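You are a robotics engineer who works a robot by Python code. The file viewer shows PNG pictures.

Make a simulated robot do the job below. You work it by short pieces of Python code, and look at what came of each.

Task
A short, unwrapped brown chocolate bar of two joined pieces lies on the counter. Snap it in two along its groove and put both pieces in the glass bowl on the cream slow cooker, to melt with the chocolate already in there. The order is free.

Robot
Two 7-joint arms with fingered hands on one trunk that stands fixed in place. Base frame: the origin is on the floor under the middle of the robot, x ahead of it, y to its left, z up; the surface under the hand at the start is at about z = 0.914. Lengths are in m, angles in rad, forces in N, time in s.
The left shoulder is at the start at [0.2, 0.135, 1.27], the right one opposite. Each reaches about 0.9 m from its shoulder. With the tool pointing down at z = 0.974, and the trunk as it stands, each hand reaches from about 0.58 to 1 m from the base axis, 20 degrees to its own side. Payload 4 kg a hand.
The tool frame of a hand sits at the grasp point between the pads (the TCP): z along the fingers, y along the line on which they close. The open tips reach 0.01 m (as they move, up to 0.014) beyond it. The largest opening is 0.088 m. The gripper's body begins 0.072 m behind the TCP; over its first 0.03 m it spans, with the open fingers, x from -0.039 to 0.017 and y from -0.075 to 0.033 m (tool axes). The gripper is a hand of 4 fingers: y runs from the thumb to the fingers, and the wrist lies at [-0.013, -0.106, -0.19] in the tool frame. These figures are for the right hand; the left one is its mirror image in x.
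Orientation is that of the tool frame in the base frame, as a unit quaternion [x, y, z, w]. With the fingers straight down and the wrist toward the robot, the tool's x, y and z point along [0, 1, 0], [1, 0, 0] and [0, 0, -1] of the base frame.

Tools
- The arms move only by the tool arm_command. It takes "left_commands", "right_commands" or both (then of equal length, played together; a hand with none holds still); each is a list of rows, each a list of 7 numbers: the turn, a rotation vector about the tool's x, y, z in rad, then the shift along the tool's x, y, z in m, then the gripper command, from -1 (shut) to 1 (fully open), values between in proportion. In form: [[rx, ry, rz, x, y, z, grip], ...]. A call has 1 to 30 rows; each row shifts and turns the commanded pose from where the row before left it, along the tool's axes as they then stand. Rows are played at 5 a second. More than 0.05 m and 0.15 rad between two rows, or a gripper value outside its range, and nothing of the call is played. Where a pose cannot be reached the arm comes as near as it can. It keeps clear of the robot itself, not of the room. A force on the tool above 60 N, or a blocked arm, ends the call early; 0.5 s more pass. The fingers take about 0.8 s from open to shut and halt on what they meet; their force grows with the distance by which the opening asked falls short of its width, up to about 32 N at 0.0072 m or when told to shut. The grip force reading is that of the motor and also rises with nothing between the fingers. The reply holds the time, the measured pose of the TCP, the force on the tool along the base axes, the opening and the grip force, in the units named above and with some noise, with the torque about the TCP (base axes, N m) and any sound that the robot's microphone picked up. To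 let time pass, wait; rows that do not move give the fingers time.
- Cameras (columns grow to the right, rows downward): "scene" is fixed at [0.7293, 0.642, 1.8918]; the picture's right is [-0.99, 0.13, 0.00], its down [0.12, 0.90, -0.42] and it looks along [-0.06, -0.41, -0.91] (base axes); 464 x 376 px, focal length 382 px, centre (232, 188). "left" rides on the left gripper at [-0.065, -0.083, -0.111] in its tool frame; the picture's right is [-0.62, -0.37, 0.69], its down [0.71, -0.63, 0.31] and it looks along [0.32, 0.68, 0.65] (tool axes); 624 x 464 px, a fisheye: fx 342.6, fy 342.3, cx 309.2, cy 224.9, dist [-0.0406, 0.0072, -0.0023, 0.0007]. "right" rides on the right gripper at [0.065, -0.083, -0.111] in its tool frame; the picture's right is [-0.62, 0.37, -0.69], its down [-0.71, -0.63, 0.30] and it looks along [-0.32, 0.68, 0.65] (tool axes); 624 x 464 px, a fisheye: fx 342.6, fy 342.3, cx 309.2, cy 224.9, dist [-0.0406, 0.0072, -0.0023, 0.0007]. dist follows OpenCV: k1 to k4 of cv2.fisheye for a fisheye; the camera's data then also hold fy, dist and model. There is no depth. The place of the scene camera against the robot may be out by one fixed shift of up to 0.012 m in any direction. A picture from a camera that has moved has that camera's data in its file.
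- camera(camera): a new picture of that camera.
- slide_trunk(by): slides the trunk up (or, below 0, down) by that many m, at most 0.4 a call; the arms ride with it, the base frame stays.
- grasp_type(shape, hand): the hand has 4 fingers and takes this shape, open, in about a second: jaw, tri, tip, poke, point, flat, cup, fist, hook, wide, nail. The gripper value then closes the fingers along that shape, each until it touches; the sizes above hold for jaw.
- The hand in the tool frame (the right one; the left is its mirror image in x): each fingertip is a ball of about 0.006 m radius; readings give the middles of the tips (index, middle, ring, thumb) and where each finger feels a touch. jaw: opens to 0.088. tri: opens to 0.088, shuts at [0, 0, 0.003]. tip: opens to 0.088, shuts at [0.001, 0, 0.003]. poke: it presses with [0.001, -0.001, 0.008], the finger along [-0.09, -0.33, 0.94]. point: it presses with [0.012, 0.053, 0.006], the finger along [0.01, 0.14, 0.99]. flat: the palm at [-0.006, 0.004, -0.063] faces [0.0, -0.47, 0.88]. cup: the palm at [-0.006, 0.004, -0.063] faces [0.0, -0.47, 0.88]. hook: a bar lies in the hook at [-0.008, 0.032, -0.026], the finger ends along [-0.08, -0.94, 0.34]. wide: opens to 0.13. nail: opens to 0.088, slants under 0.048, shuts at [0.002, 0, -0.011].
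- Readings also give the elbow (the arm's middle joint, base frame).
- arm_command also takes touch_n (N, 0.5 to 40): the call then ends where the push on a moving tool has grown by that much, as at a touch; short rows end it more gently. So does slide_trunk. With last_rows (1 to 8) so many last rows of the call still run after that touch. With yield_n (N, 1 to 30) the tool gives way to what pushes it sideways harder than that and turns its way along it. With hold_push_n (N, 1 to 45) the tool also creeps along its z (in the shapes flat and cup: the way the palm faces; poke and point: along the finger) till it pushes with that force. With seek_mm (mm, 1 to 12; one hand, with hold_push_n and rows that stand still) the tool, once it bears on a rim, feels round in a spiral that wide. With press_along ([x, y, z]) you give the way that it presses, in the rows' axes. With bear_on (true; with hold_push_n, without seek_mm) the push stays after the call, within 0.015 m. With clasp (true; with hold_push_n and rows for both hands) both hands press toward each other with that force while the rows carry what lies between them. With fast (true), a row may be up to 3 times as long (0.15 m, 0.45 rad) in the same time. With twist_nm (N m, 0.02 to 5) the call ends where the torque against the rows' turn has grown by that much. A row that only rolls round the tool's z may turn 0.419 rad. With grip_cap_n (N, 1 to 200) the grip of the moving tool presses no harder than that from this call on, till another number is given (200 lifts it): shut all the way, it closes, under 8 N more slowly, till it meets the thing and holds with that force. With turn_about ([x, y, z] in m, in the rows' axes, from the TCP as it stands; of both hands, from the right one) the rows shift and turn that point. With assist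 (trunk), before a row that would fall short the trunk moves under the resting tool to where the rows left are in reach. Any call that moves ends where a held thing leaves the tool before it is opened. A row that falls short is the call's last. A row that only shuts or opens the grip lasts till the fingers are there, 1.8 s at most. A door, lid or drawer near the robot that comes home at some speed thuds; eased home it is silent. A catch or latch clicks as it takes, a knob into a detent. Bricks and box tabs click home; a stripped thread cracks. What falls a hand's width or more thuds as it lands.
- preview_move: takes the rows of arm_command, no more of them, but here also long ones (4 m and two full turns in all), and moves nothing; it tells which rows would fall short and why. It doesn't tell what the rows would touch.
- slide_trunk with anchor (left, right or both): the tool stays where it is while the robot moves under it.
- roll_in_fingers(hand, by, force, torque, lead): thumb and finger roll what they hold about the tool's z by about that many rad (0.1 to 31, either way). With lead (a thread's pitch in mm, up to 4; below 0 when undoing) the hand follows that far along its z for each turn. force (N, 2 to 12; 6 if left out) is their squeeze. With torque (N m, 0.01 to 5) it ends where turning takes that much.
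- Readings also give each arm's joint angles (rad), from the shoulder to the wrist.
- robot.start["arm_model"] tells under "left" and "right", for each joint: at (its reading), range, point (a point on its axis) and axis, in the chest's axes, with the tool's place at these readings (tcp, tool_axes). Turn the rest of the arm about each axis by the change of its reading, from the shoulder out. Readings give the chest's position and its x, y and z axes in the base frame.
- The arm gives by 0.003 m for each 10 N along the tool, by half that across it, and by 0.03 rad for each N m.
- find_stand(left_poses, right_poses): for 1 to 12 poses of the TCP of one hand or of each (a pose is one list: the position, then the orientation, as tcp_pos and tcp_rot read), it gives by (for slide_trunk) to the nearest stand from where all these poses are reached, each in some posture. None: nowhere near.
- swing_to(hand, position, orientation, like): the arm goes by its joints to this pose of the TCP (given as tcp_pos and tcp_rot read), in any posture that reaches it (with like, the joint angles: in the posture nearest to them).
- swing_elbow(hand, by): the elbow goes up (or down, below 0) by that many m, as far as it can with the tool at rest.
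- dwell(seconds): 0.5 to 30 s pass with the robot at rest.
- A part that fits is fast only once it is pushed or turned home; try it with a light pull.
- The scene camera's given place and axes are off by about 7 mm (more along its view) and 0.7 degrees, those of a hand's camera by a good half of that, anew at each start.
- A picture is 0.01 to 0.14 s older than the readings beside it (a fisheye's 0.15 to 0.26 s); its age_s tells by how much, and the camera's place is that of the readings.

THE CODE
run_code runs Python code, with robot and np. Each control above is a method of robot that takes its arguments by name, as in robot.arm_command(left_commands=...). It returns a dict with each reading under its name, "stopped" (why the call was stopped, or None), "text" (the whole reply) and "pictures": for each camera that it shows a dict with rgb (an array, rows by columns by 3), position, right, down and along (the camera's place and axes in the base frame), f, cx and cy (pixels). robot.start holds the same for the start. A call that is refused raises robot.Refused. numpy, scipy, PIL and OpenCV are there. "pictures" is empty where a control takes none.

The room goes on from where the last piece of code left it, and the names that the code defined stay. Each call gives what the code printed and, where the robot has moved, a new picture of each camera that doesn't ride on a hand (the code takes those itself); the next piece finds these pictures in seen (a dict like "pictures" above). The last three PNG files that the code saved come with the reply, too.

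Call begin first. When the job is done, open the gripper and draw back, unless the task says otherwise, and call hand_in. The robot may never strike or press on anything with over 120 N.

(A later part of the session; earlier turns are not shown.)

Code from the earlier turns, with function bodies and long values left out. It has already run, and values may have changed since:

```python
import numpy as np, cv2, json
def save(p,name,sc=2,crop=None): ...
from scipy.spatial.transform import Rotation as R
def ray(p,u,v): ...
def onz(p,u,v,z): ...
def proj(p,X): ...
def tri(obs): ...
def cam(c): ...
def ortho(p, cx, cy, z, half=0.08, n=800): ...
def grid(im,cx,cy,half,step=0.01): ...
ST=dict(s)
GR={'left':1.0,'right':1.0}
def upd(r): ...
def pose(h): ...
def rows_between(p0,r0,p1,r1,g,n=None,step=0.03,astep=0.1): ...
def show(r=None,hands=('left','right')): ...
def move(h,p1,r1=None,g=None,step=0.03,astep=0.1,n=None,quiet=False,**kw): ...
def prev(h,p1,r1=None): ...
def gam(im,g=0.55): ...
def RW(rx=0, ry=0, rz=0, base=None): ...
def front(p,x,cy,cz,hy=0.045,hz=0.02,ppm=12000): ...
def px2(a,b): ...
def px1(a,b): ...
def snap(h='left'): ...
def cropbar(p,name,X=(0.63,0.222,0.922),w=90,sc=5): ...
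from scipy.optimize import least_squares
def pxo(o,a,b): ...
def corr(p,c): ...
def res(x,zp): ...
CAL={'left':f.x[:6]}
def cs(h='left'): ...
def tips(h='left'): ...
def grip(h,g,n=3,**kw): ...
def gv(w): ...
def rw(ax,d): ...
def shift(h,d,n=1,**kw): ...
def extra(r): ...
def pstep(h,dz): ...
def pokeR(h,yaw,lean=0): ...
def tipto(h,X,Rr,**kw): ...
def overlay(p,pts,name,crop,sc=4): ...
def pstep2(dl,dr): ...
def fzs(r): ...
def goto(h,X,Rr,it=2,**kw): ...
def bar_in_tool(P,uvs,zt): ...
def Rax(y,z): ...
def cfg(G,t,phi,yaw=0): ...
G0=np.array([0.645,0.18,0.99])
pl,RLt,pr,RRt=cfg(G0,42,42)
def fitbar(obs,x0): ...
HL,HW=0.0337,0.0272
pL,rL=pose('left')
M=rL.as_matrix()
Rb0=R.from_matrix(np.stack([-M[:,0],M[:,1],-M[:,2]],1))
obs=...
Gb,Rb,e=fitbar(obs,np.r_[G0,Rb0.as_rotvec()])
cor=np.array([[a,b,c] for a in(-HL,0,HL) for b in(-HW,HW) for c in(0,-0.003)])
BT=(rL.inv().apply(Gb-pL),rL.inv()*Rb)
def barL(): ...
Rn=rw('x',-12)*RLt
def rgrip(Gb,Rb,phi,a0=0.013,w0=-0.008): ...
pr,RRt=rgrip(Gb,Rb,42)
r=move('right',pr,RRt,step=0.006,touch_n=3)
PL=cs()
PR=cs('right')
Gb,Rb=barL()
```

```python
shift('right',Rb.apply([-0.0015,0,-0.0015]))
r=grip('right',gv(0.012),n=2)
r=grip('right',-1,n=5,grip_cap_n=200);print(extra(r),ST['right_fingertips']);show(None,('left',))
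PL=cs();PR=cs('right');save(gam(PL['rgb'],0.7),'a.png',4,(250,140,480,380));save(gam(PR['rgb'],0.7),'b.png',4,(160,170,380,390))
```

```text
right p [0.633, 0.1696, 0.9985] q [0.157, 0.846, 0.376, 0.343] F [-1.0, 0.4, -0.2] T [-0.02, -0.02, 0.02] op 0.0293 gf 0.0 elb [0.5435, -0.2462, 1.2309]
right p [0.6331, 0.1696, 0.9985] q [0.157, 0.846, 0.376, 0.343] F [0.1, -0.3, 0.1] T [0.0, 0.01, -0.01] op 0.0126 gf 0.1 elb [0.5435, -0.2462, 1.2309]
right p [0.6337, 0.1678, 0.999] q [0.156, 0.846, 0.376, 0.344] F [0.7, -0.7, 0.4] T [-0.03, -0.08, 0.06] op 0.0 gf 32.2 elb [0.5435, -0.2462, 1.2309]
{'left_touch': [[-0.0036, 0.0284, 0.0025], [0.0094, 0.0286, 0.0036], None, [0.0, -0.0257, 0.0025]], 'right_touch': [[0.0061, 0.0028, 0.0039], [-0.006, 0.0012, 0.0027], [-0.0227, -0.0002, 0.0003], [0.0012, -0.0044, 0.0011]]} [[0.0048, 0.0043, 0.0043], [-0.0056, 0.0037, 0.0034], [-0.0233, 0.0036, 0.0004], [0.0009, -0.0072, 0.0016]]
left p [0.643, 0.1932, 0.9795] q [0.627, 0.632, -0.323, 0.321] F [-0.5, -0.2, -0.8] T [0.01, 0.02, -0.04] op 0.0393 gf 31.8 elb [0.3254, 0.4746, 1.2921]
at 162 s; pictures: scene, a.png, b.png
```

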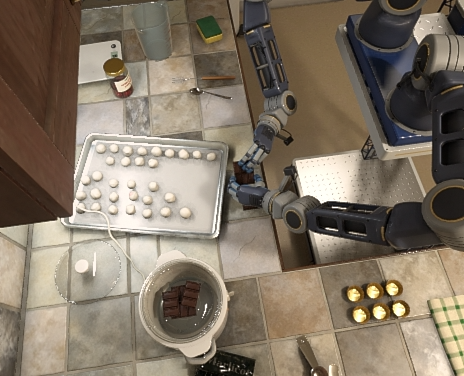

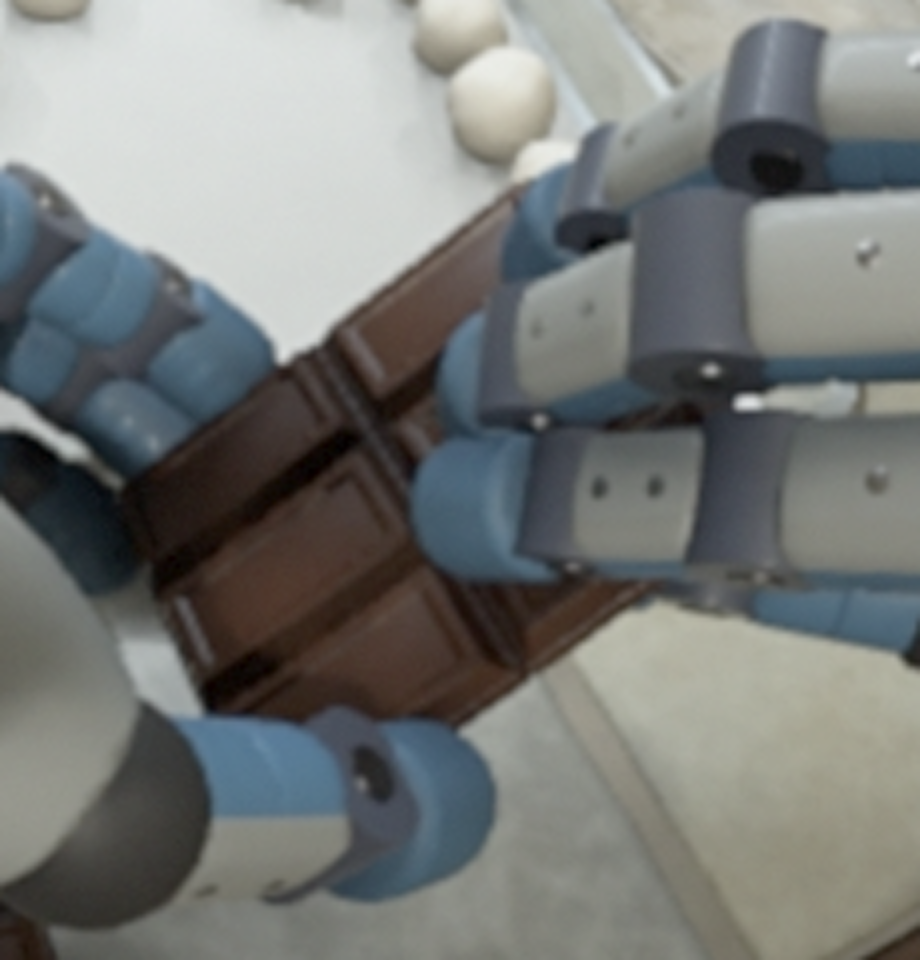

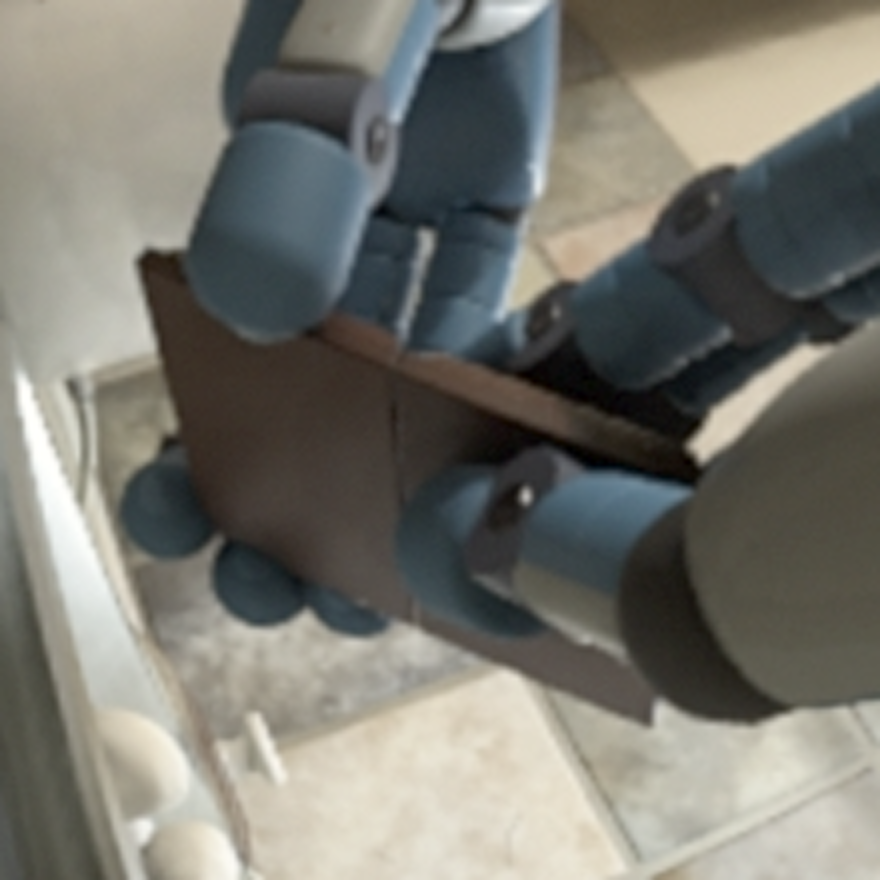

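```python
def turnrow(h,C,axis,ang,shiftw=(0,0,0)):
    p,r=pose(h);dR=R.from_rotvec(np.array(axis)*np.radians(ang))
    p1=C+dR.apply(p-C)+np.array(shiftw)
    return rows_between(p,r,p1,dR*r,GR[h],n=1)[0]
def wrench(r,h,C,Rb):
    F=np.array(r.get(h+'_mean force',r[h+'_force']));T=np.array(r[h+'_ft_torque'])+np.cross(np.array(r[h+'_tcp_pos'])-C,F)
    return Rb.inv().apply(F).round(1),Rb.inv().apply(T).round(2)
def bend(al,ar,C,Rb,ax=1,sl=(0,0,0),sr=(0,0,0)):
    axis=Rb.as_matrix()[:,ax];c={}
    for h,an,sh in(('left',al,sl),('right',ar,sr)):
        c[h+'_commands']=[turnrow(h,C,axis,an,Rb.apply(sh))]+[[0,0,0,0,0,0,float(GR[h])]]*2
    r=upd(robot.arm_command(**c))
    print('L',*wrench(r,'left',C,Rb),'R',*wrench(r,'right',C,Rb),r['left_opening'],r['left_gripper_force'],r['right_gripper_force'],r['stopped'],{k:v for k,v in extra(r).items() if 'touch' not in k})
    return r
Gb,Rb=barL()
for i in range(5):
    r=bend(0,2.5,Gb,Rb)
    if r['stopped']:break
print(extra(r))
PL=cs();PR=cs('right');save(gam(PL['rgb'],0.7),'a.png',4,(250,140,480,380));save(gam(PR['rgb'],0.7),'b.png',4,(160,170,380,390))
```

```text
L [-1.  -1.1  0.3] [-0.08  0.01 -0.  ] R [ 0.1  1.3 -0. ] [ 0.09 -0.06 -0.02] 0.0391 32.1 31.5 None {}
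L [-0.3 -0.6  0.3] [-0.06  0.05 -0.01] R [ 0.7  0.9 -0.3] [ 0.08 -0.06 -0.01] 0.0391 31.8 32.3 None {}
L [-0.5 -0.8  0.5] [-0.1   0.07 -0.02] R [ 0.7  0.5 -0.8] [ 0.08 -0.04 -0.03] 0.0391 31.3 32.1 None {}
L [-0.6 -1.2  0.3] [-0.1   0.03  0.01] R [ 0.3  1.1 -0.8] [ 0.06 -0.06  0.02] 0.0391 32.0 32.5 None {}
L [-0.3 -1.3  1.2] [-0.12 -0.02 -0.01] R [ 0.8  1.3 -0.9] [0.1  0.   0.03] 0.038 31.8 31.7 None {}
{'left_touch': [[-0.0042, 0.0283, 0.0037], [0.0077, 0.0274, -0.0005], None, [-0.0001, -0.026, 0.0023]], 'right_touch': [[0.0063, 0.0013, 0.0037], [-0.007, 0.0012, 0.0038], [-0.0234, 0.001, 0.0009], [0.0014, -0.0058, 0.0023]]}
at 167 s; pictures: scene, a.png, b.png
```

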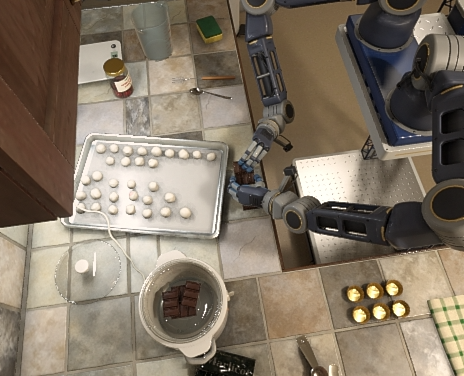

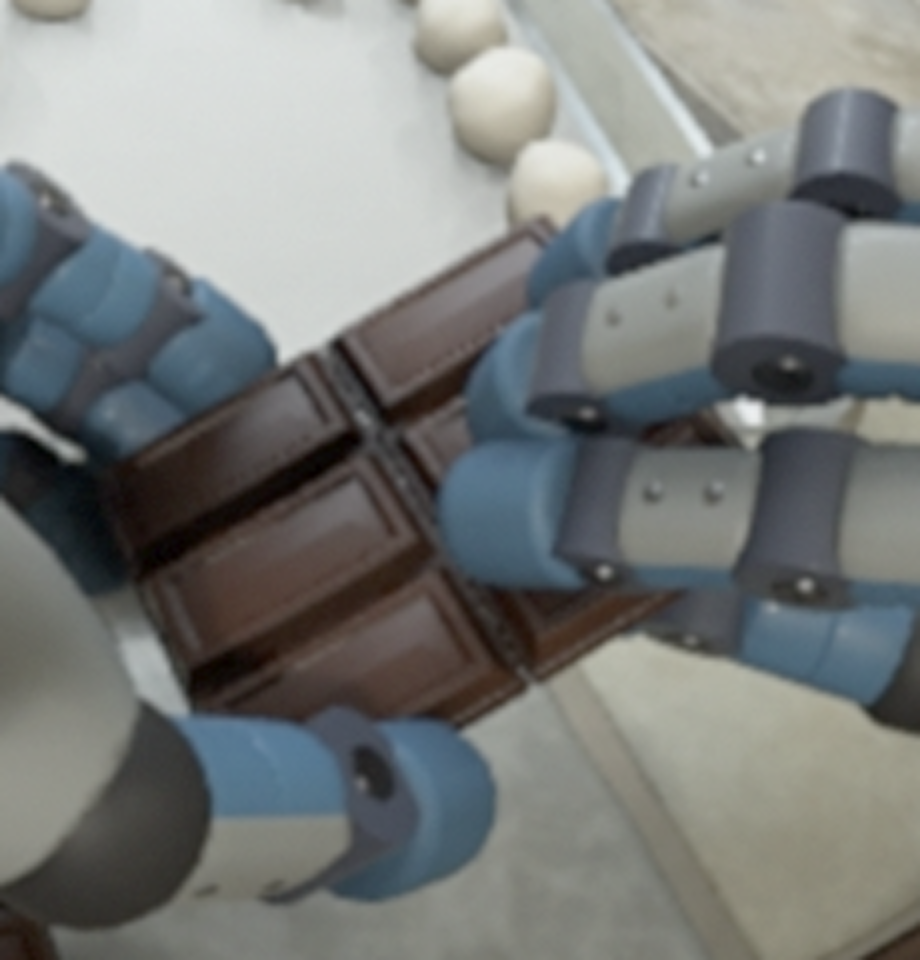

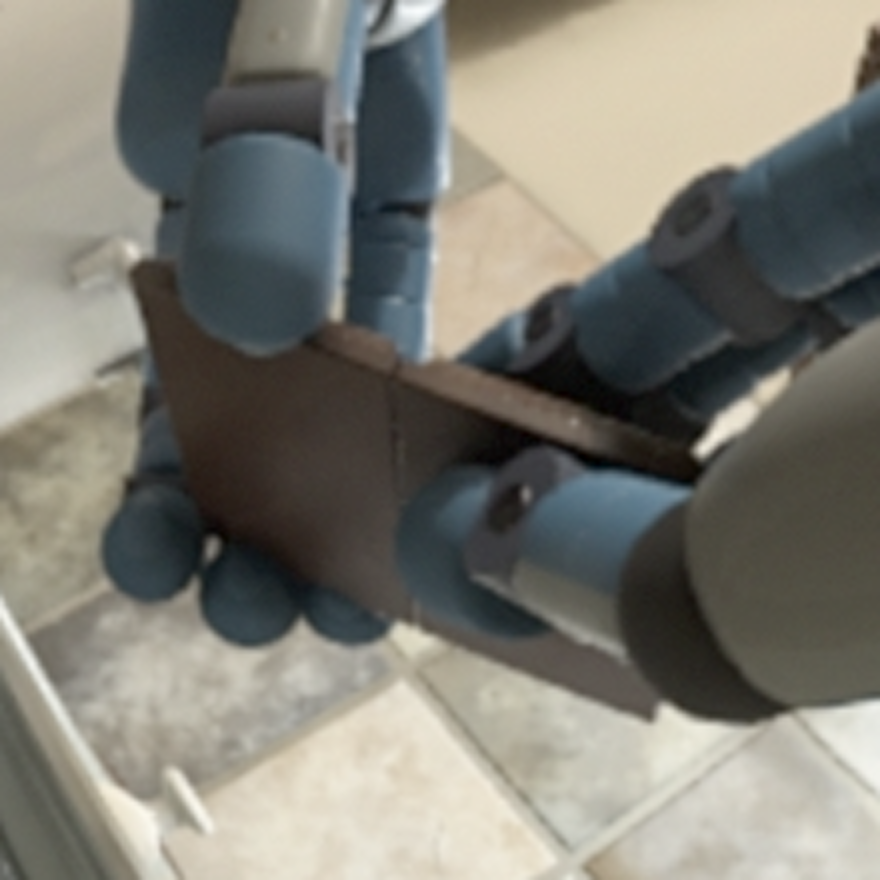

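```python
for i in range(2): r=bend(0,-3,Gb,Rb)
r=grip('left',gv(0.075),n=4);show(None,('right',))
pL,rL=pose('left')
move('left',pL-0.05*rL.apply([0,0,1]),rL,step=0.01)
pL,rL=pose('left')
move('left',pL+np.array([0,0.05,0.03]),rw('x',12)*rL,step=0.02)
PL=cs();PR=cs('right');save(gam(PL['rgb'],0.7),'left.png',2);save(gam(PR['rgb'],0.8),'right.png',2);print(ST['right_fingertips'],ST.get('right_touch'))
```

```text
L [-1.  -0.9  0.6] [-0.14 -0.03  0.01] R [ 1.   1.5 -1. ] [ 0.09 -0.02 -0.01] 0.038 32.0 31.9 None {}
L [-0.3 -2.2  1.1] [-0.08 -0.04  0.  ] R [ 0.1  2.3 -0.7] [0.1  0.03 0.01] 0.038 32.3 31.8 None {}
left p [0.6433, 0.1932, 0.9798] q [0.626, 0.632, -0.322, 0.323] F [-0.2, 0.1, -0.7] T [-0.03, -0.01, 0.01] op 0.0754 gf 0.2 elb [0.3251, 0.474, 1.292]
right p [0.6333, 0.1679, 0.9979] q [0.176, 0.823, 0.427, 0.332] F [0.2, 0.6, -0.2] T [0.0, -0.02, 0.01] op 0.0 gf 32.0 elb [0.5335, -0.2535, 1.2044]
left p [0.6455, 0.2327, 1.0099] q [0.626, 0.632, -0.322, 0.323] F [-0.7, 0.4, 0.4] T [0.0, 0.02, -0.02] op 0.0754 gf 0.1 elb [0.321, 0.4736, 1.3378]
left p [0.6442, 0.2827, 1.0401] q [0.658, 0.662, -0.253, 0.255] F [-0.5, 0.4, 0.2] T [0.02, -0.04, 0.02] op 0.0754 gf 0.1 elb [0.3183, 0.4544, 1.4058]
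[[0.0067, 0.0059, 0.0041], [-0.0073, 0.0045, 0.003], [-0.0228, 0.0017, 0.001], [0.0019, -0.0069, 0.0022]] [[0.0061, 0.0031, 0.004], [-0.0073, 0.0008, 0.0026], [-0.0221, -0.0013, -0.0004], [0.0017, -0.0039, 0.0017]]
at 174 s; pictures: scene, left.png, right.png
```

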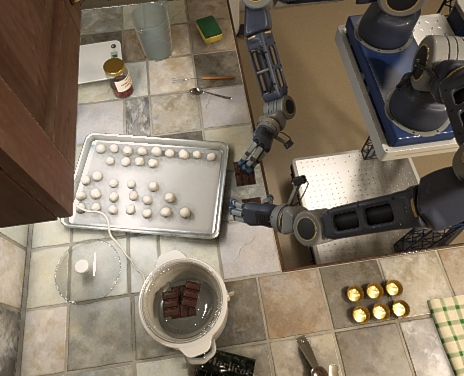

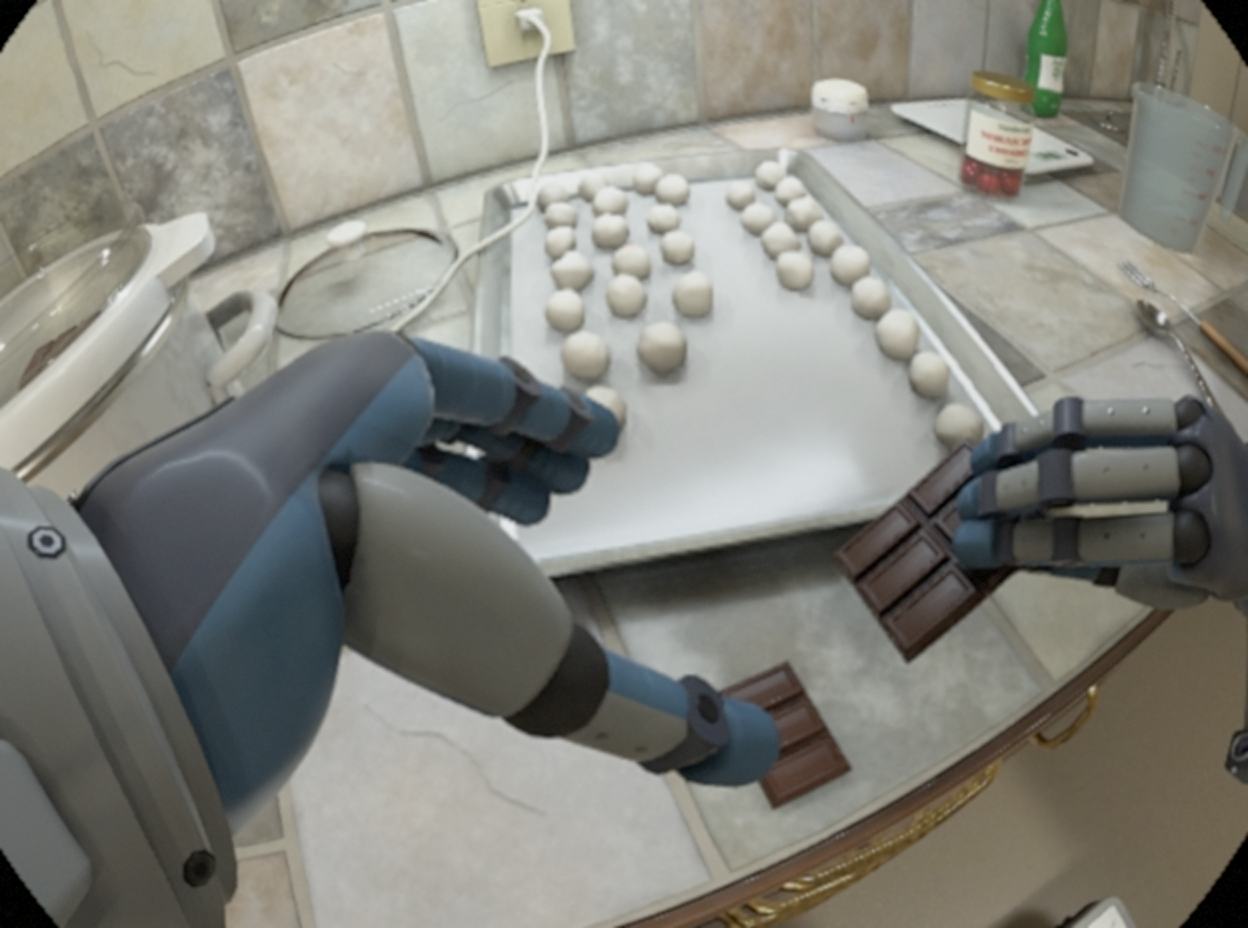

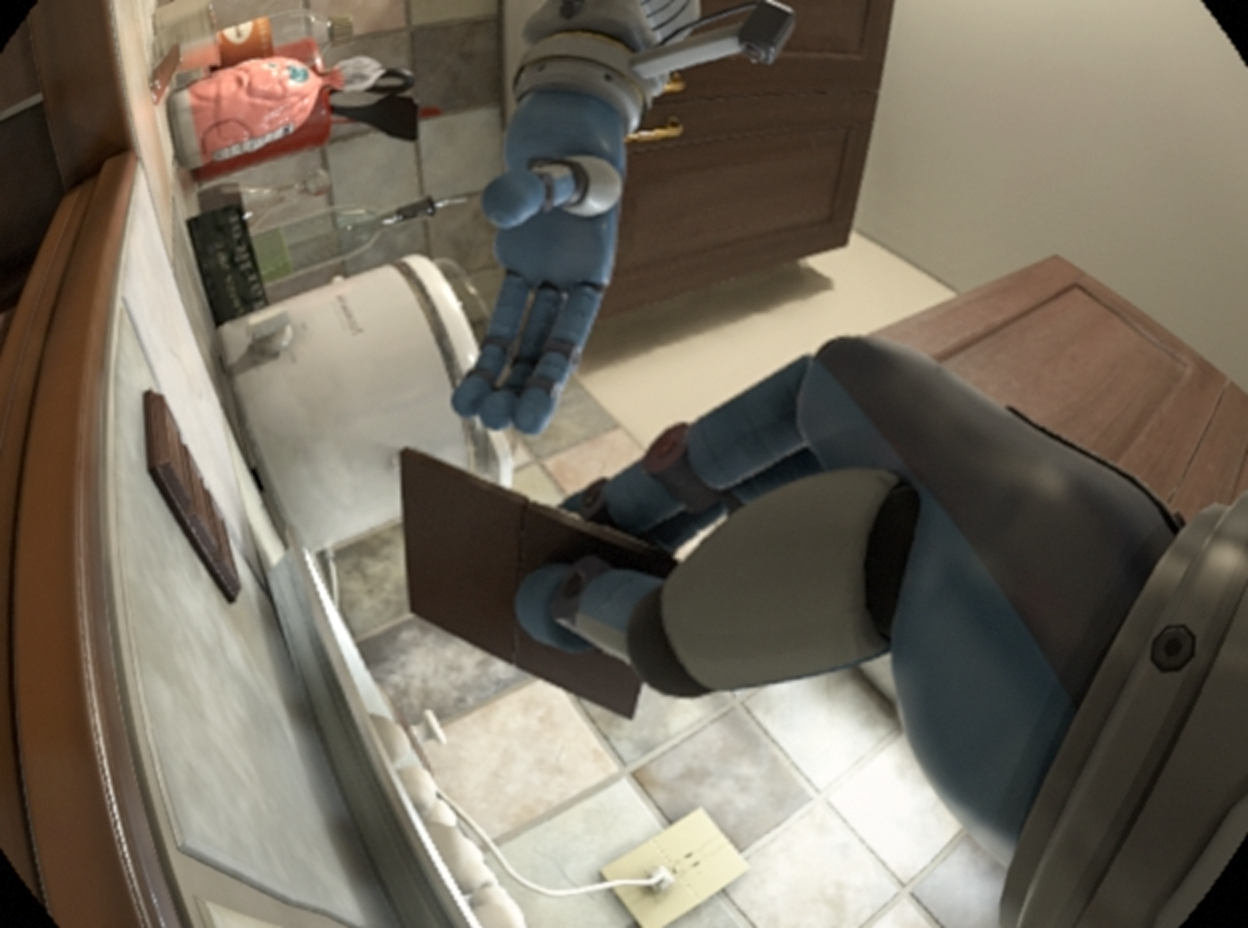

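```python
pR,rR=pose('right')
def rs(x):
    Rb=R.from_rotvec(x[3:6]);out=[];Pc=corr(PR,x[6:])
    for P,X,uv in [(Pc,[-HL,-HW,-.003],(402,452)),(Pc,[-HL,HW,-.003],(408,610)),(Pc,[0,-HW,-.003],(525,502)),(Pc,[0,HW,-.003],(516,665)),(Pc,[HL,HW,-.003],(633,718)),
                   (PL,[-HL,-HW,-.002],(908,660)),(PL,[-HL,HW,0],(835,556)),(PL,[HL,HW,0.001],(968,445))]:
        out+=list(proj(P,x[:3]+Rb.apply(X))[0]-np.array(uv)/2)
    for X,uv in (([0.6037,0.2571,0.914],(143,395)),([0.603,0.2235,0.914],(146,468)),([0.6576,0.2233,0.914],(230,603))):
        out+=list(proj(Pc,X)[0]-np.array(uv)/2)
    return np.r_[out,x[6:9]/0.003,x[9:]/0.006]
ff=least_squares(rs,np.r_[Gb,Rb.as_rotvec(),np.zeros(6)]);print(ff.fun.round(1),ff.x[6:].round(4))
CAL['right']=ff.x[6:]
Gb,Rb=ff.x[:3],R.from_rotvec(ff.x[3:6])
BR=(rR.inv().apply(Gb-pR),rR.inv()*Rb);print(BR[0].round(4),BR[1].as_matrix().round(2))
print(Rb.inv().apply(tips('right')-Gb).round(4))
def barR():
    p,r=pose('right');return p+r.apply(BR[0]),r*BR[1]
def lgrip(Gb,Rb,phi,a0=0.013,w0=-0.008):
    a,w,n=Rb.as_matrix().T
    zL=a*np.cos(np.radians(phi))+w*np.sin(np.radians(phi))
    return Gb-a0*a+w0*w-0.003*zL,Rax(n,zL)
def barpose(beta):
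    b=np.radians(beta);return R.from_matrix(np.stack([[0,-1,0],[np.cos(b),0,-np.sin(b)],[np.sin(b),0,np.cos(b)]],1))
G1=np.array([0.645,0.15,0.985])
for beta in(55,70):
    Rt=barpose(beta);rr_=Rt*BR[1].inv();pr_=G1-rr_.apply(BR[0])
    prev('right',pr_,rr_);prev('left',*lgrip(G1,Rt,42))
```

```text
[-1.1 -2.3  1.4  1.1 -0.3 -0.5 -1.   0.5 -0.6  1.4  0.6  1.5 -0.9 -0.1
  0.5 -4.3  0.6 -1.2  1.   0.4  0.8  1.   0.7 -0.7  0.  -1.   1.5  1. ] [ 0.0021 -0.0022  0.0001 -0.006   0.0089  0.0059]
[ 0.0044 -0.0033  0.0158] [[-0.7  -0.68 -0.21]
 [-0.08 -0.22  0.97]
 [-0.71  0.7   0.1 ]]
[[ 0.006  -0.0117  0.0073]
 [ 0.0166 -0.0026  0.0087]
 [ 0.0292  0.0072  0.0091]
 [ 0.0117 -0.007  -0.0044]]
every row is in reach
right fingertips at the last pose, as now bent (base frame): [[0.645, 0.143, 0.998], [0.651, 0.133, 0.992], [0.657, 0.121, 0.985], [0.638, 0.138, 0.988]]
every row is in reach
left fingertips at the last pose, as now bent (base frame): [[0.675, 0.161, 1.019], [0.679, 0.17, 1.011], [0.685, 0.181, 1.003], [0.603, 0.164, 0.965]]
every row is in reach
right fingertips at the last pose, as now bent (base frame): [[0.649, 0.143, 0.998], [0.652, 0.133, 0.99], [0.656, 0.121, 0.982], [0.639, 0.138, 0.99]]
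every row is in reach
left fingertips at the last pose, as now bent (base frame): [[0.682, 0.161, 1.01], [0.685, 0.17, 1.001], [0.688, 0.181, 0.992], [0.6, 0.164, 0.977]]
at 174 s; pictures: scene
```

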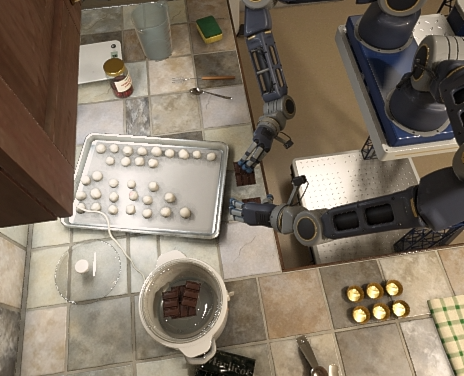

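```python
Rt=barpose(70);rr_=Rt*BR[1].inv();pr_=G1-rr_.apply(BR[0])
goto('right',pr_,rr_,astep=0.08)
Gb,Rb=barR();pl_,rl_=lgrip(Gb,Rb,42)
GR['left']=gv(0.032)
goto('left',pl_-0.055*rl_.apply([0,0,1]),rl_,step=0.02)
PL=cs();PR=cs('right')
overlay(PL,Gb+Rb.apply(cor),'left.png',(0,0,624,464),2);overlay(PR,Gb+Rb.apply(cor),'right.png',(0,0,624,464),2)
print(ST['left_joint angles'],ST['right_joint angles'])
```

```text
right p [0.6435, 0.1355, 0.9956] q [0.523, 0.732, 0.429, -0.083] F [-0.4, -0.3, -0.7] T [0.0, 0.02, -0.02] op 0.0 gf 32.2 elb [0.4968, -0.3127, 1.176]
left p [0.6284, 0.2045, 1.0289] q [0.683, 0.589, -0.171, 0.397] F [0.2, 0.6, 0.8] T [-0.02, 0.01, -0.06] op 0.0315 gf 0.0 elb [0.2693, 0.4896, 1.2996]
[-1.681, -1.415, -2.224, 2.135, 1.436, 0.333, -2.407] [0.627, 1.778, 0.984, 2.164, -0.55, -0.991, -0.656]
at 183 s; pictures: scene, left.png, right.png
```

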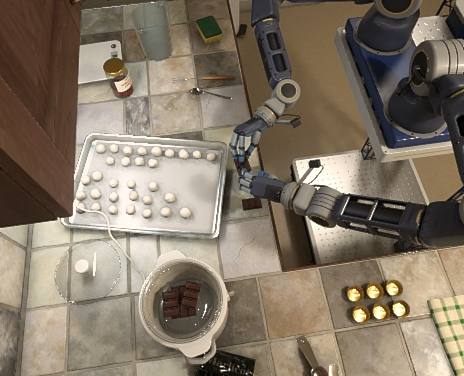

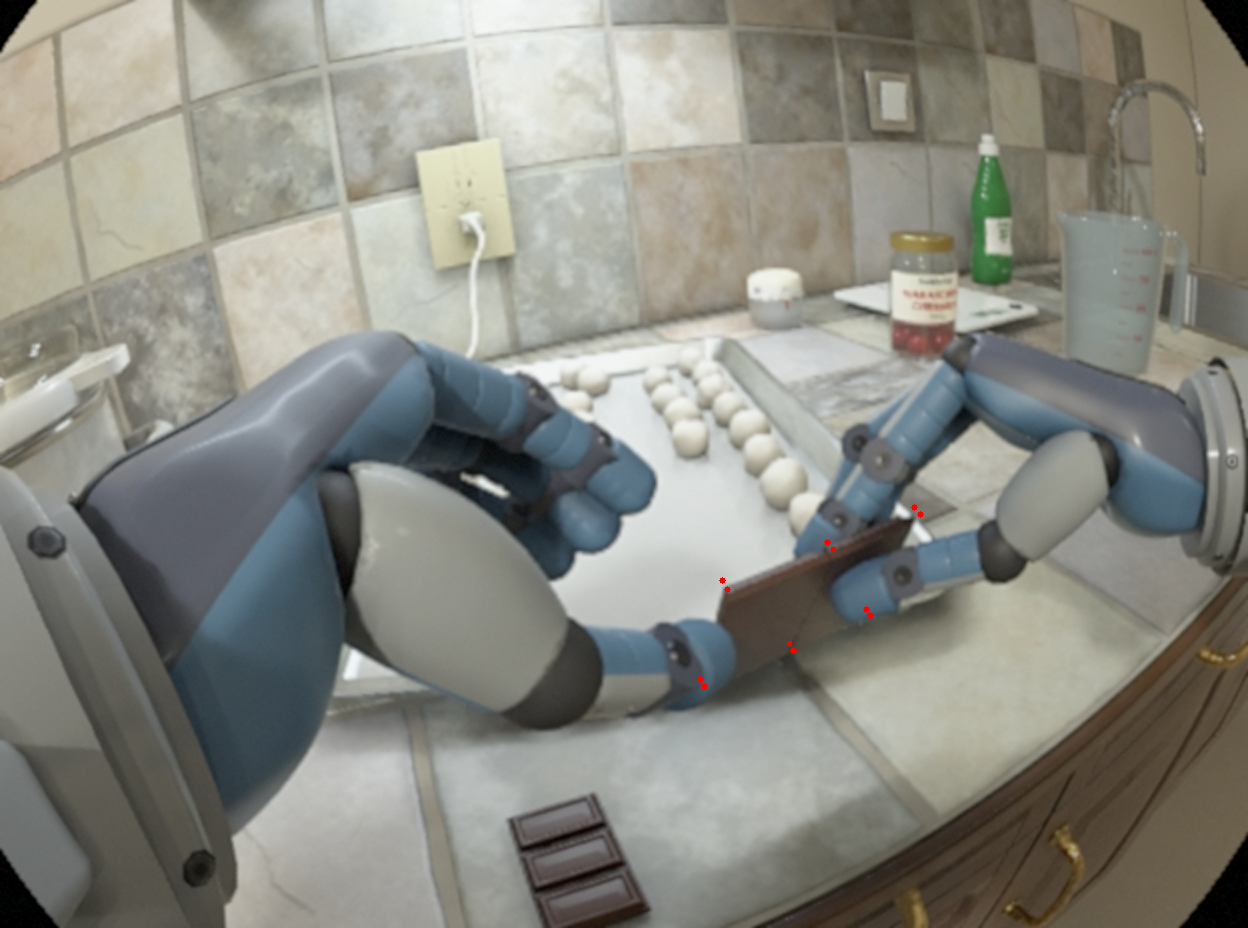

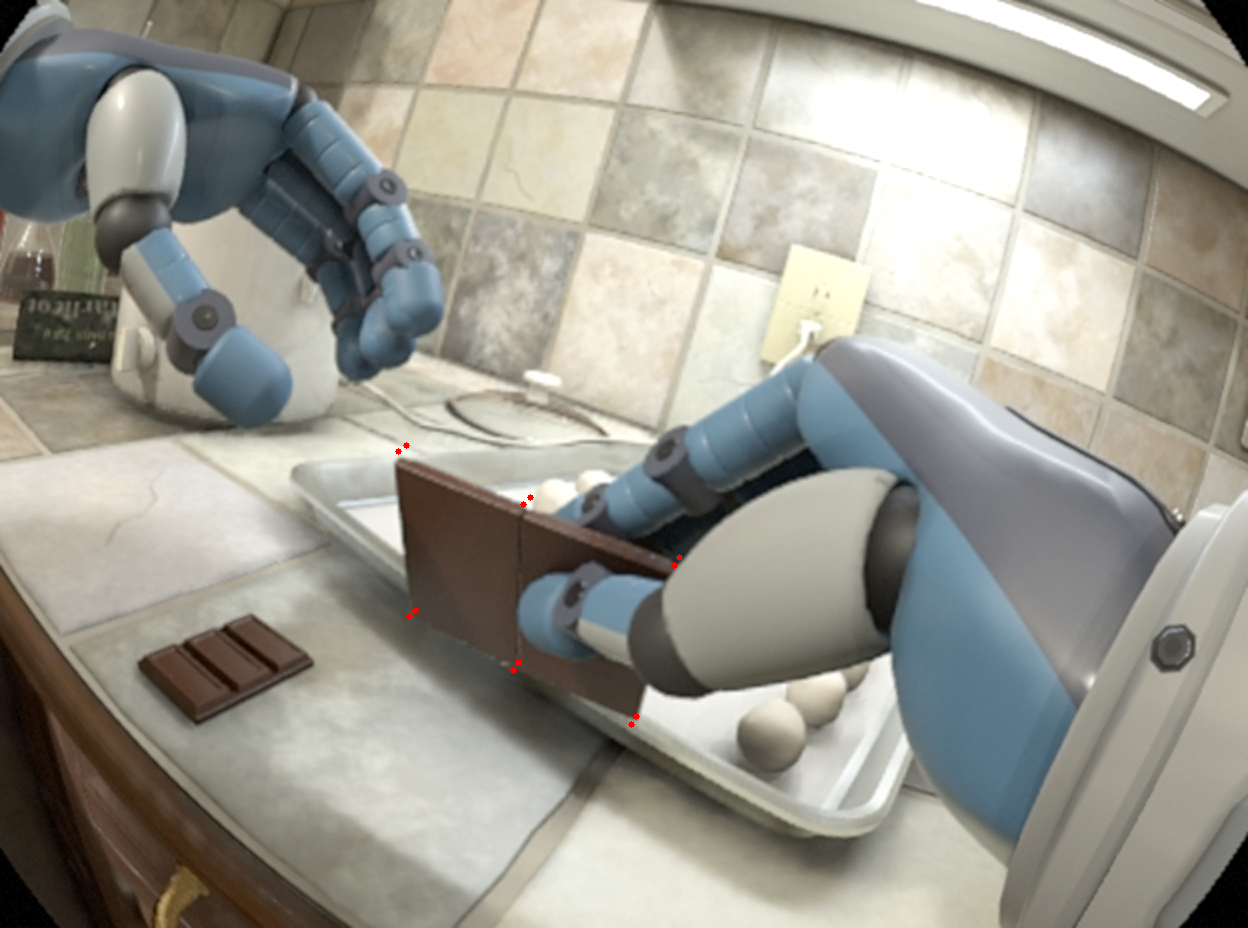

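```python
pl_,rl_=lgrip(Gb,Rb,42,a0=0.0145,w0=-0.006)
r=move('left',pl_,rl_,step=0.006,touch_n=3);print(extra(r))
print(Rb.inv().apply(tips('left')-Gb).round(4))
if not r['stopped']:
    r=grip('left',gv(0.012),n=2)
    r=grip('left',-1,n=5);print(extra(r),ST['left_fingertips']);show(None,('right',))
PL=cs();PR=cs('right');save(gam(PL['rgb'],0.7),'a.png',4,(250,160,480,380));save(gam(PR['rgb'],0.7),'b.png',4,(160,160,380,390))
```

```text
left p [0.6406, 0.1679, 0.9955] q [0.685, 0.587, -0.167, 0.397] F [-0.3, 0.3, 0.4] T [-0.01, 0.01, 0.02] op 0.0315 gf 0.1 elb [0.3271, 0.4713, 1.29]
{'right_touch': [[0.0046, 0.0017, 0.003], [-0.0086, 0.0011, 0.0024], [-0.023, 0.0009, 0.0001], [-0.0012, -0.0052, 0.0026]]}
[[-0.0129 -0.0108  0.022 ]
 [-0.0214 -0.0007  0.0217]
 [-0.0336  0.007   0.0232]
 [-0.0167 -0.0075 -0.0228]]
left p [0.6403, 0.1679, 0.9937] q [0.686, 0.587, -0.166, 0.397] F [-0.6, -0.3, -0.1] T [-0.04, -0.03, 0.01] op 0.0115 gf 3.2 elb [0.324, 0.4759, 1.29]
left p [0.6404, 0.1679, 0.9937] q [0.686, 0.587, -0.166, 0.397] F [-1.0, 0.1, 1.0] T [-0.06, -0.02, -0.03] op 0.0063 gf 31.8 elb [0.324, 0.4759, 1.29]
{'left_touch': [[-0.0048, 0.0036, 0.0014], [0.009, 0.0028, 0.0021], [0.0222, 0.0037, -0.0012], [-0.0008, -0.0027, 0.0005]], 'right_touch': [[0.0054, 0.0026, 0.0044], [-0.009, 0.0005, 0.0025], [-0.0217, -0.0007, 0.0004], [0.0013, -0.0043, 0.003]]} [[-0.0052, 0.0061, 0.0017], [0.0087, 0.007, 0.0016], [0.0229, 0.0068, -0.0002], [-0.0007, -0.0051, -0.0011]]
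right p [0.6435, 0.1354, 0.9955] q [0.524, 0.731, 0.429, -0.082] F [0.3, -0.7, 0.1] T [0.01, 0.11, -0.03] op 0.0 gf 31.8 elb [0.4978, -0.3144, 1.1719]
at 190 s; pictures: scene, a.png, b.png
```

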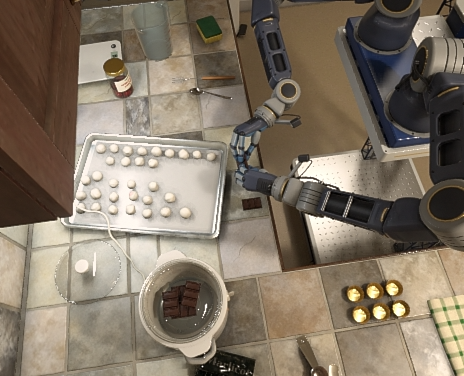

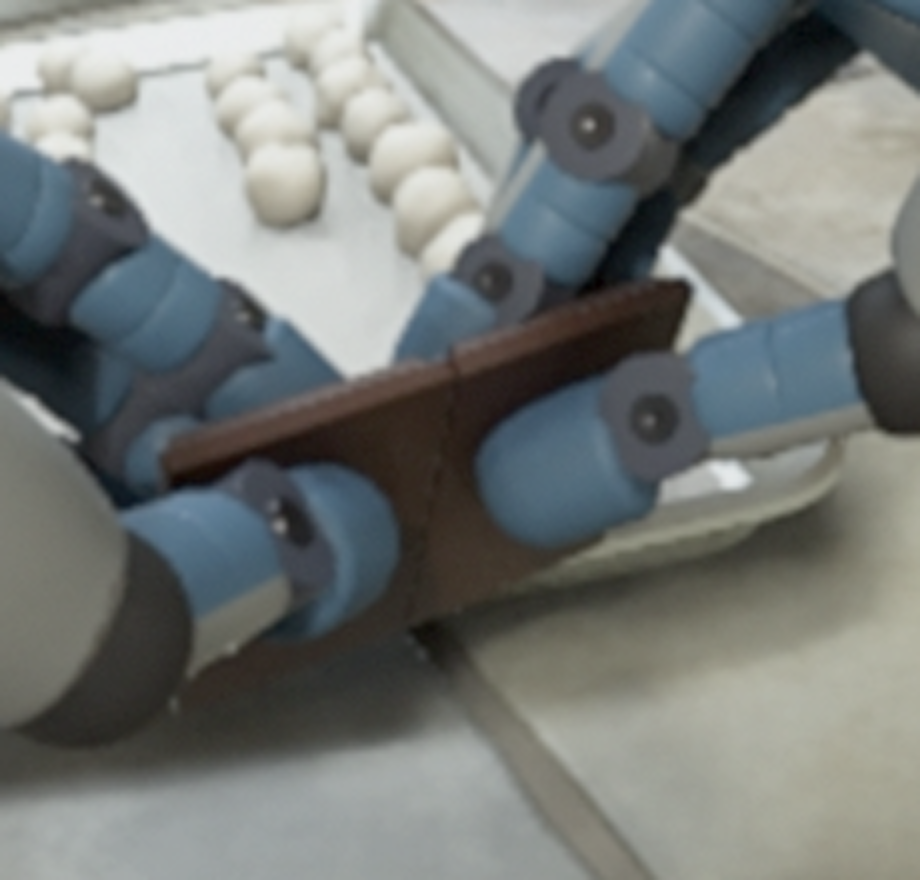

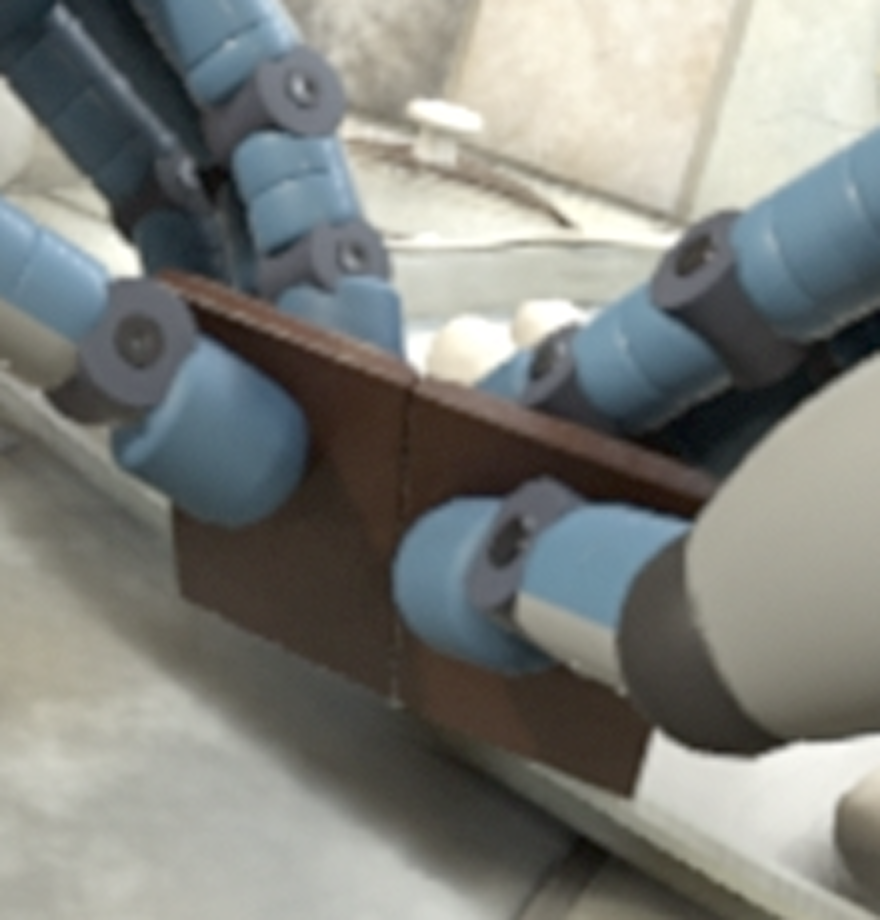

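```python
def camdist():
    a,b=pose('left'),pose('right')
    return np.linalg.norm(a[0]+a[1].apply([-0.065,-0.083,-0.111])-b[0]-b[1].apply([0.065,-0.083,-0.111]))
print(camdist())
tot=0
for i in range(5):
    r=bend(-2,2,Gb,Rb);tot+=2
    if r['stopped']:break
print(camdist(),extra(r),ST['left_fingertips'],ST['right_fingertips'])
PL=cs();PR=cs('right');save(gam(PL['rgb'],0.7),'a.png',4,(250,160,480,380));save(gam(PR['rgb'],0.7),'b.png',4,(160,160,380,390))
```

```text
0.11418537533016643
L [ 0.8 -0.6 -0.2] [ 0.08  0.02 -0.01] R [-0.7  0.2  1. ] [-0.07 -0.01 -0.02] 0.0065 31.8 32.1 None {}
L [-0.  -0.7 -1. ] [ 0.06  0.03 -0.03] R [-0.4  0.4  1. ] [-0.05 -0.06 -0.02] 0.0065 32.0 31.9 None {}
L [ 0.5 -0.4 -0.1] [ 0.02  0.09 -0.02] R [-0.3  0.3  0. ] [-0.06 -0.07 -0.03] 0.006 32.1 31.8 None {}
L [ 1.7 -1.   1.6] [0.03 0.11 0.05] R [-1.6 -0.3 -0.3] [-0.09 -0.09 -0.05] 0.0058 31.6 31.8 None {}
L [1.3 0.3 1.7] [0.04 0.11 0.02] R [-1.2 -0.7 -2. ] [-0.07 -0.11 -0.06] 0.0056 31.4 32.2 None {}
0.08375842732795188 {'left_touch': [[-0.0049, 0.0034, 0.0025], [0.0106, 0.0045, 0.0015], [0.0218, 0.005, 0.0009], [-0.0006, -0.0022, 0.001]], 'right_touch': [[0.0057, 0.0024, 0.0026], [-0.0111, 0.0011, 0.002], [-0.0247, 0.0009, -0.0003], [-0.001, -0.0044, 0.0033]]} [[-0.0066, 0.0058, 0.0018], [0.0104, 0.008, 0.0013], [0.0229, 0.0088, -0.0002], [-0.0007, -0.0051, -0.0011]] [[0.0045, 0.0049, 0.0041], [-0.0109, 0.0047, 0.003], [-0.0235, 0.0042, 0.0012], [-0.0006, -0.0069, 0.0018]]
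at 195 s; pictures: scene, a.png, b.png
```

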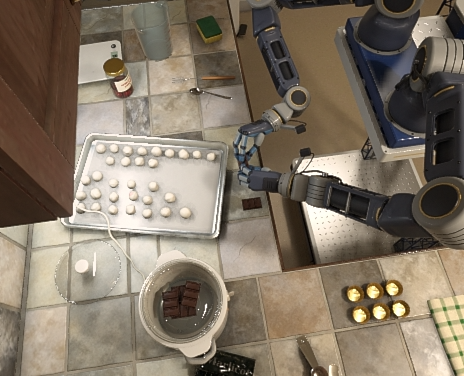

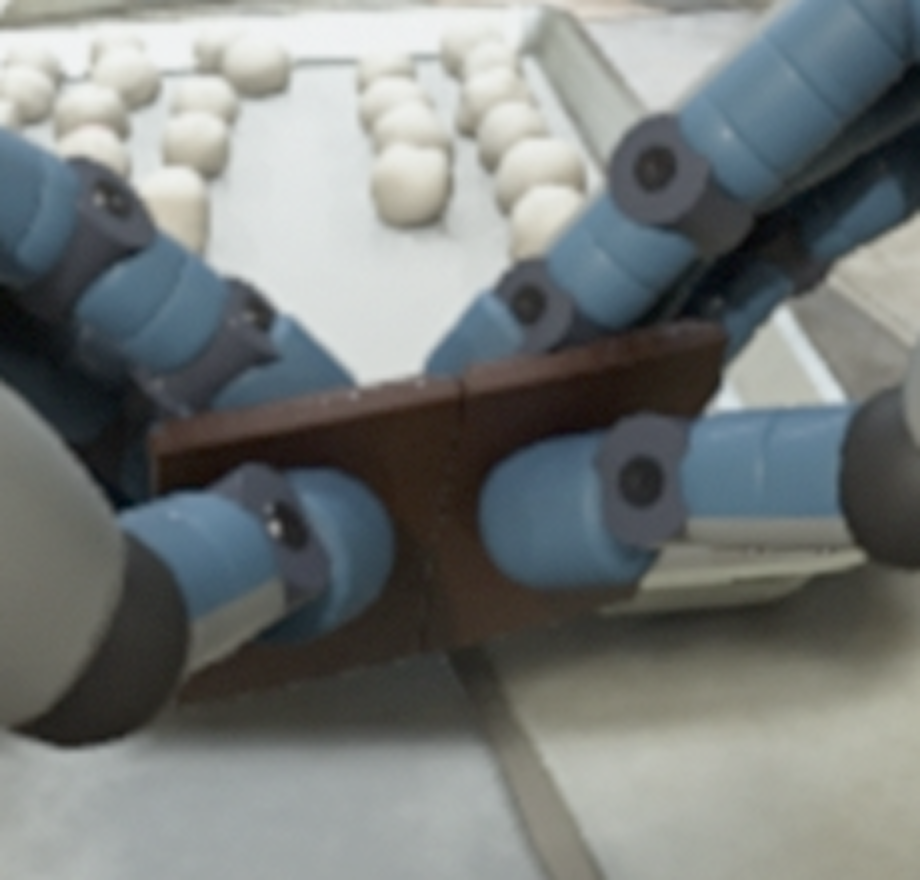

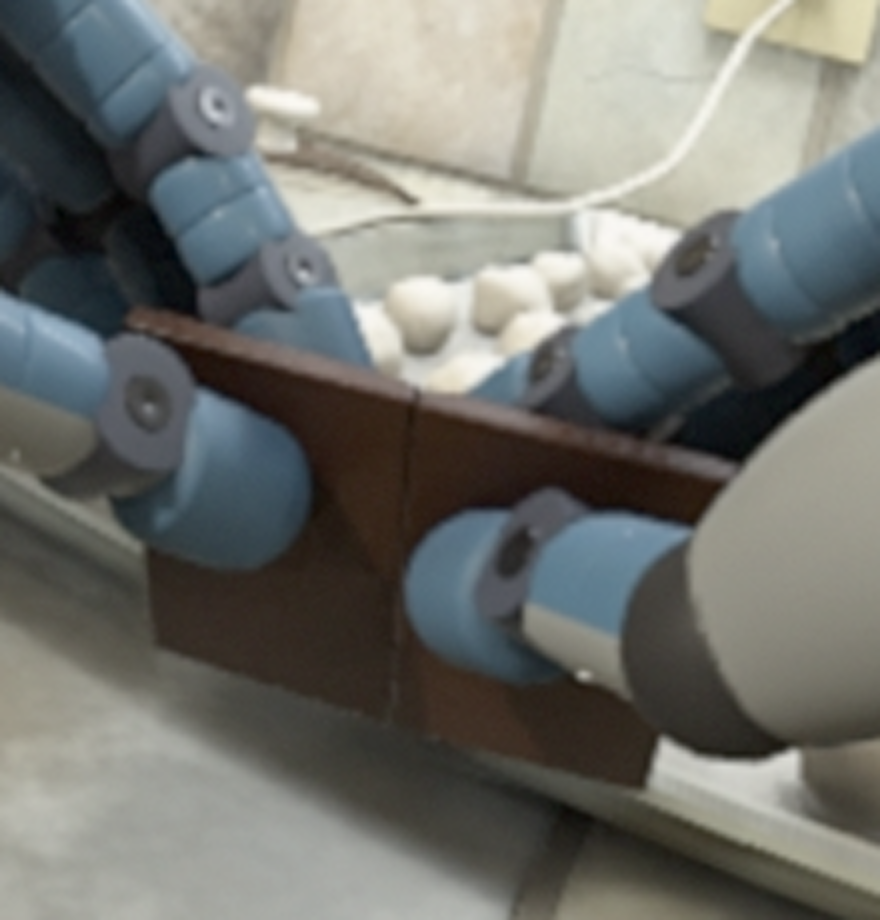

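```python
for i in range(4):
    r=bend(-2,2,Gb,Rb);tot+=2
    if r['stopped'] or camdist()<0.063:break
print(tot,camdist(),extra(r),ST['left_fingertips'],ST['right_fingertips'])
PL=cs();PR=cs('right');save(gam(PL['rgb'],0.7),'a.png',4,(250,160,480,380));save(gam(PR['rgb'],0.7),'b.png',4,(160,160,380,390))
```

```text
L [ 1.2 -0.7  1.7] [0.15 0.11 0.01] R [-1.1 -0.8 -1.4] [-0.05 -0.16 -0.04] 0.0055 32.2 32.5 None {}
L [0.3 0.1 1.2] [0.07 0.14 0.06] R [-0.6 -0.6 -1.5] [-0.05 -0.15 -0.08] 0.0055 32.2 32.1 None {}
L [-0.4 -0.3  1.7] [0.07 0.13 0.04] R [ 0.2 -0.4 -1.3] [-0.06 -0.17 -0.08] 0.0055 31.9 32.0 None {}
16 0.06264747841751335 {'left_touch': [[-0.0039, 0.0027, 0.0017], [0.008, 0.0043, 0.0017], [0.0237, 0.0076, 0.004], [-0.0009, -0.0029, 0.001]], 'right_touch': [[0.0051, 0.0009, 0.0031], [-0.0074, 0.0021, 0.0032], [-0.0219, 0.0029, 0.001], [-0.0015, -0.0057, 0.0028]]} [[-0.0056, 0.0053, 0.0023], [0.0084, 0.0085, 0.0022], [0.0241, 0.0092, -0.0006], [0.0001, -0.0056, 0.0014]] [[0.0051, 0.0037, 0.0045], [-0.0068, 0.0052, 0.004], [-0.0224, 0.0062, 0.0021], [-0.001, -0.0086, 0.002]]
at 199 s; pictures: scene, a.png, b.png
```

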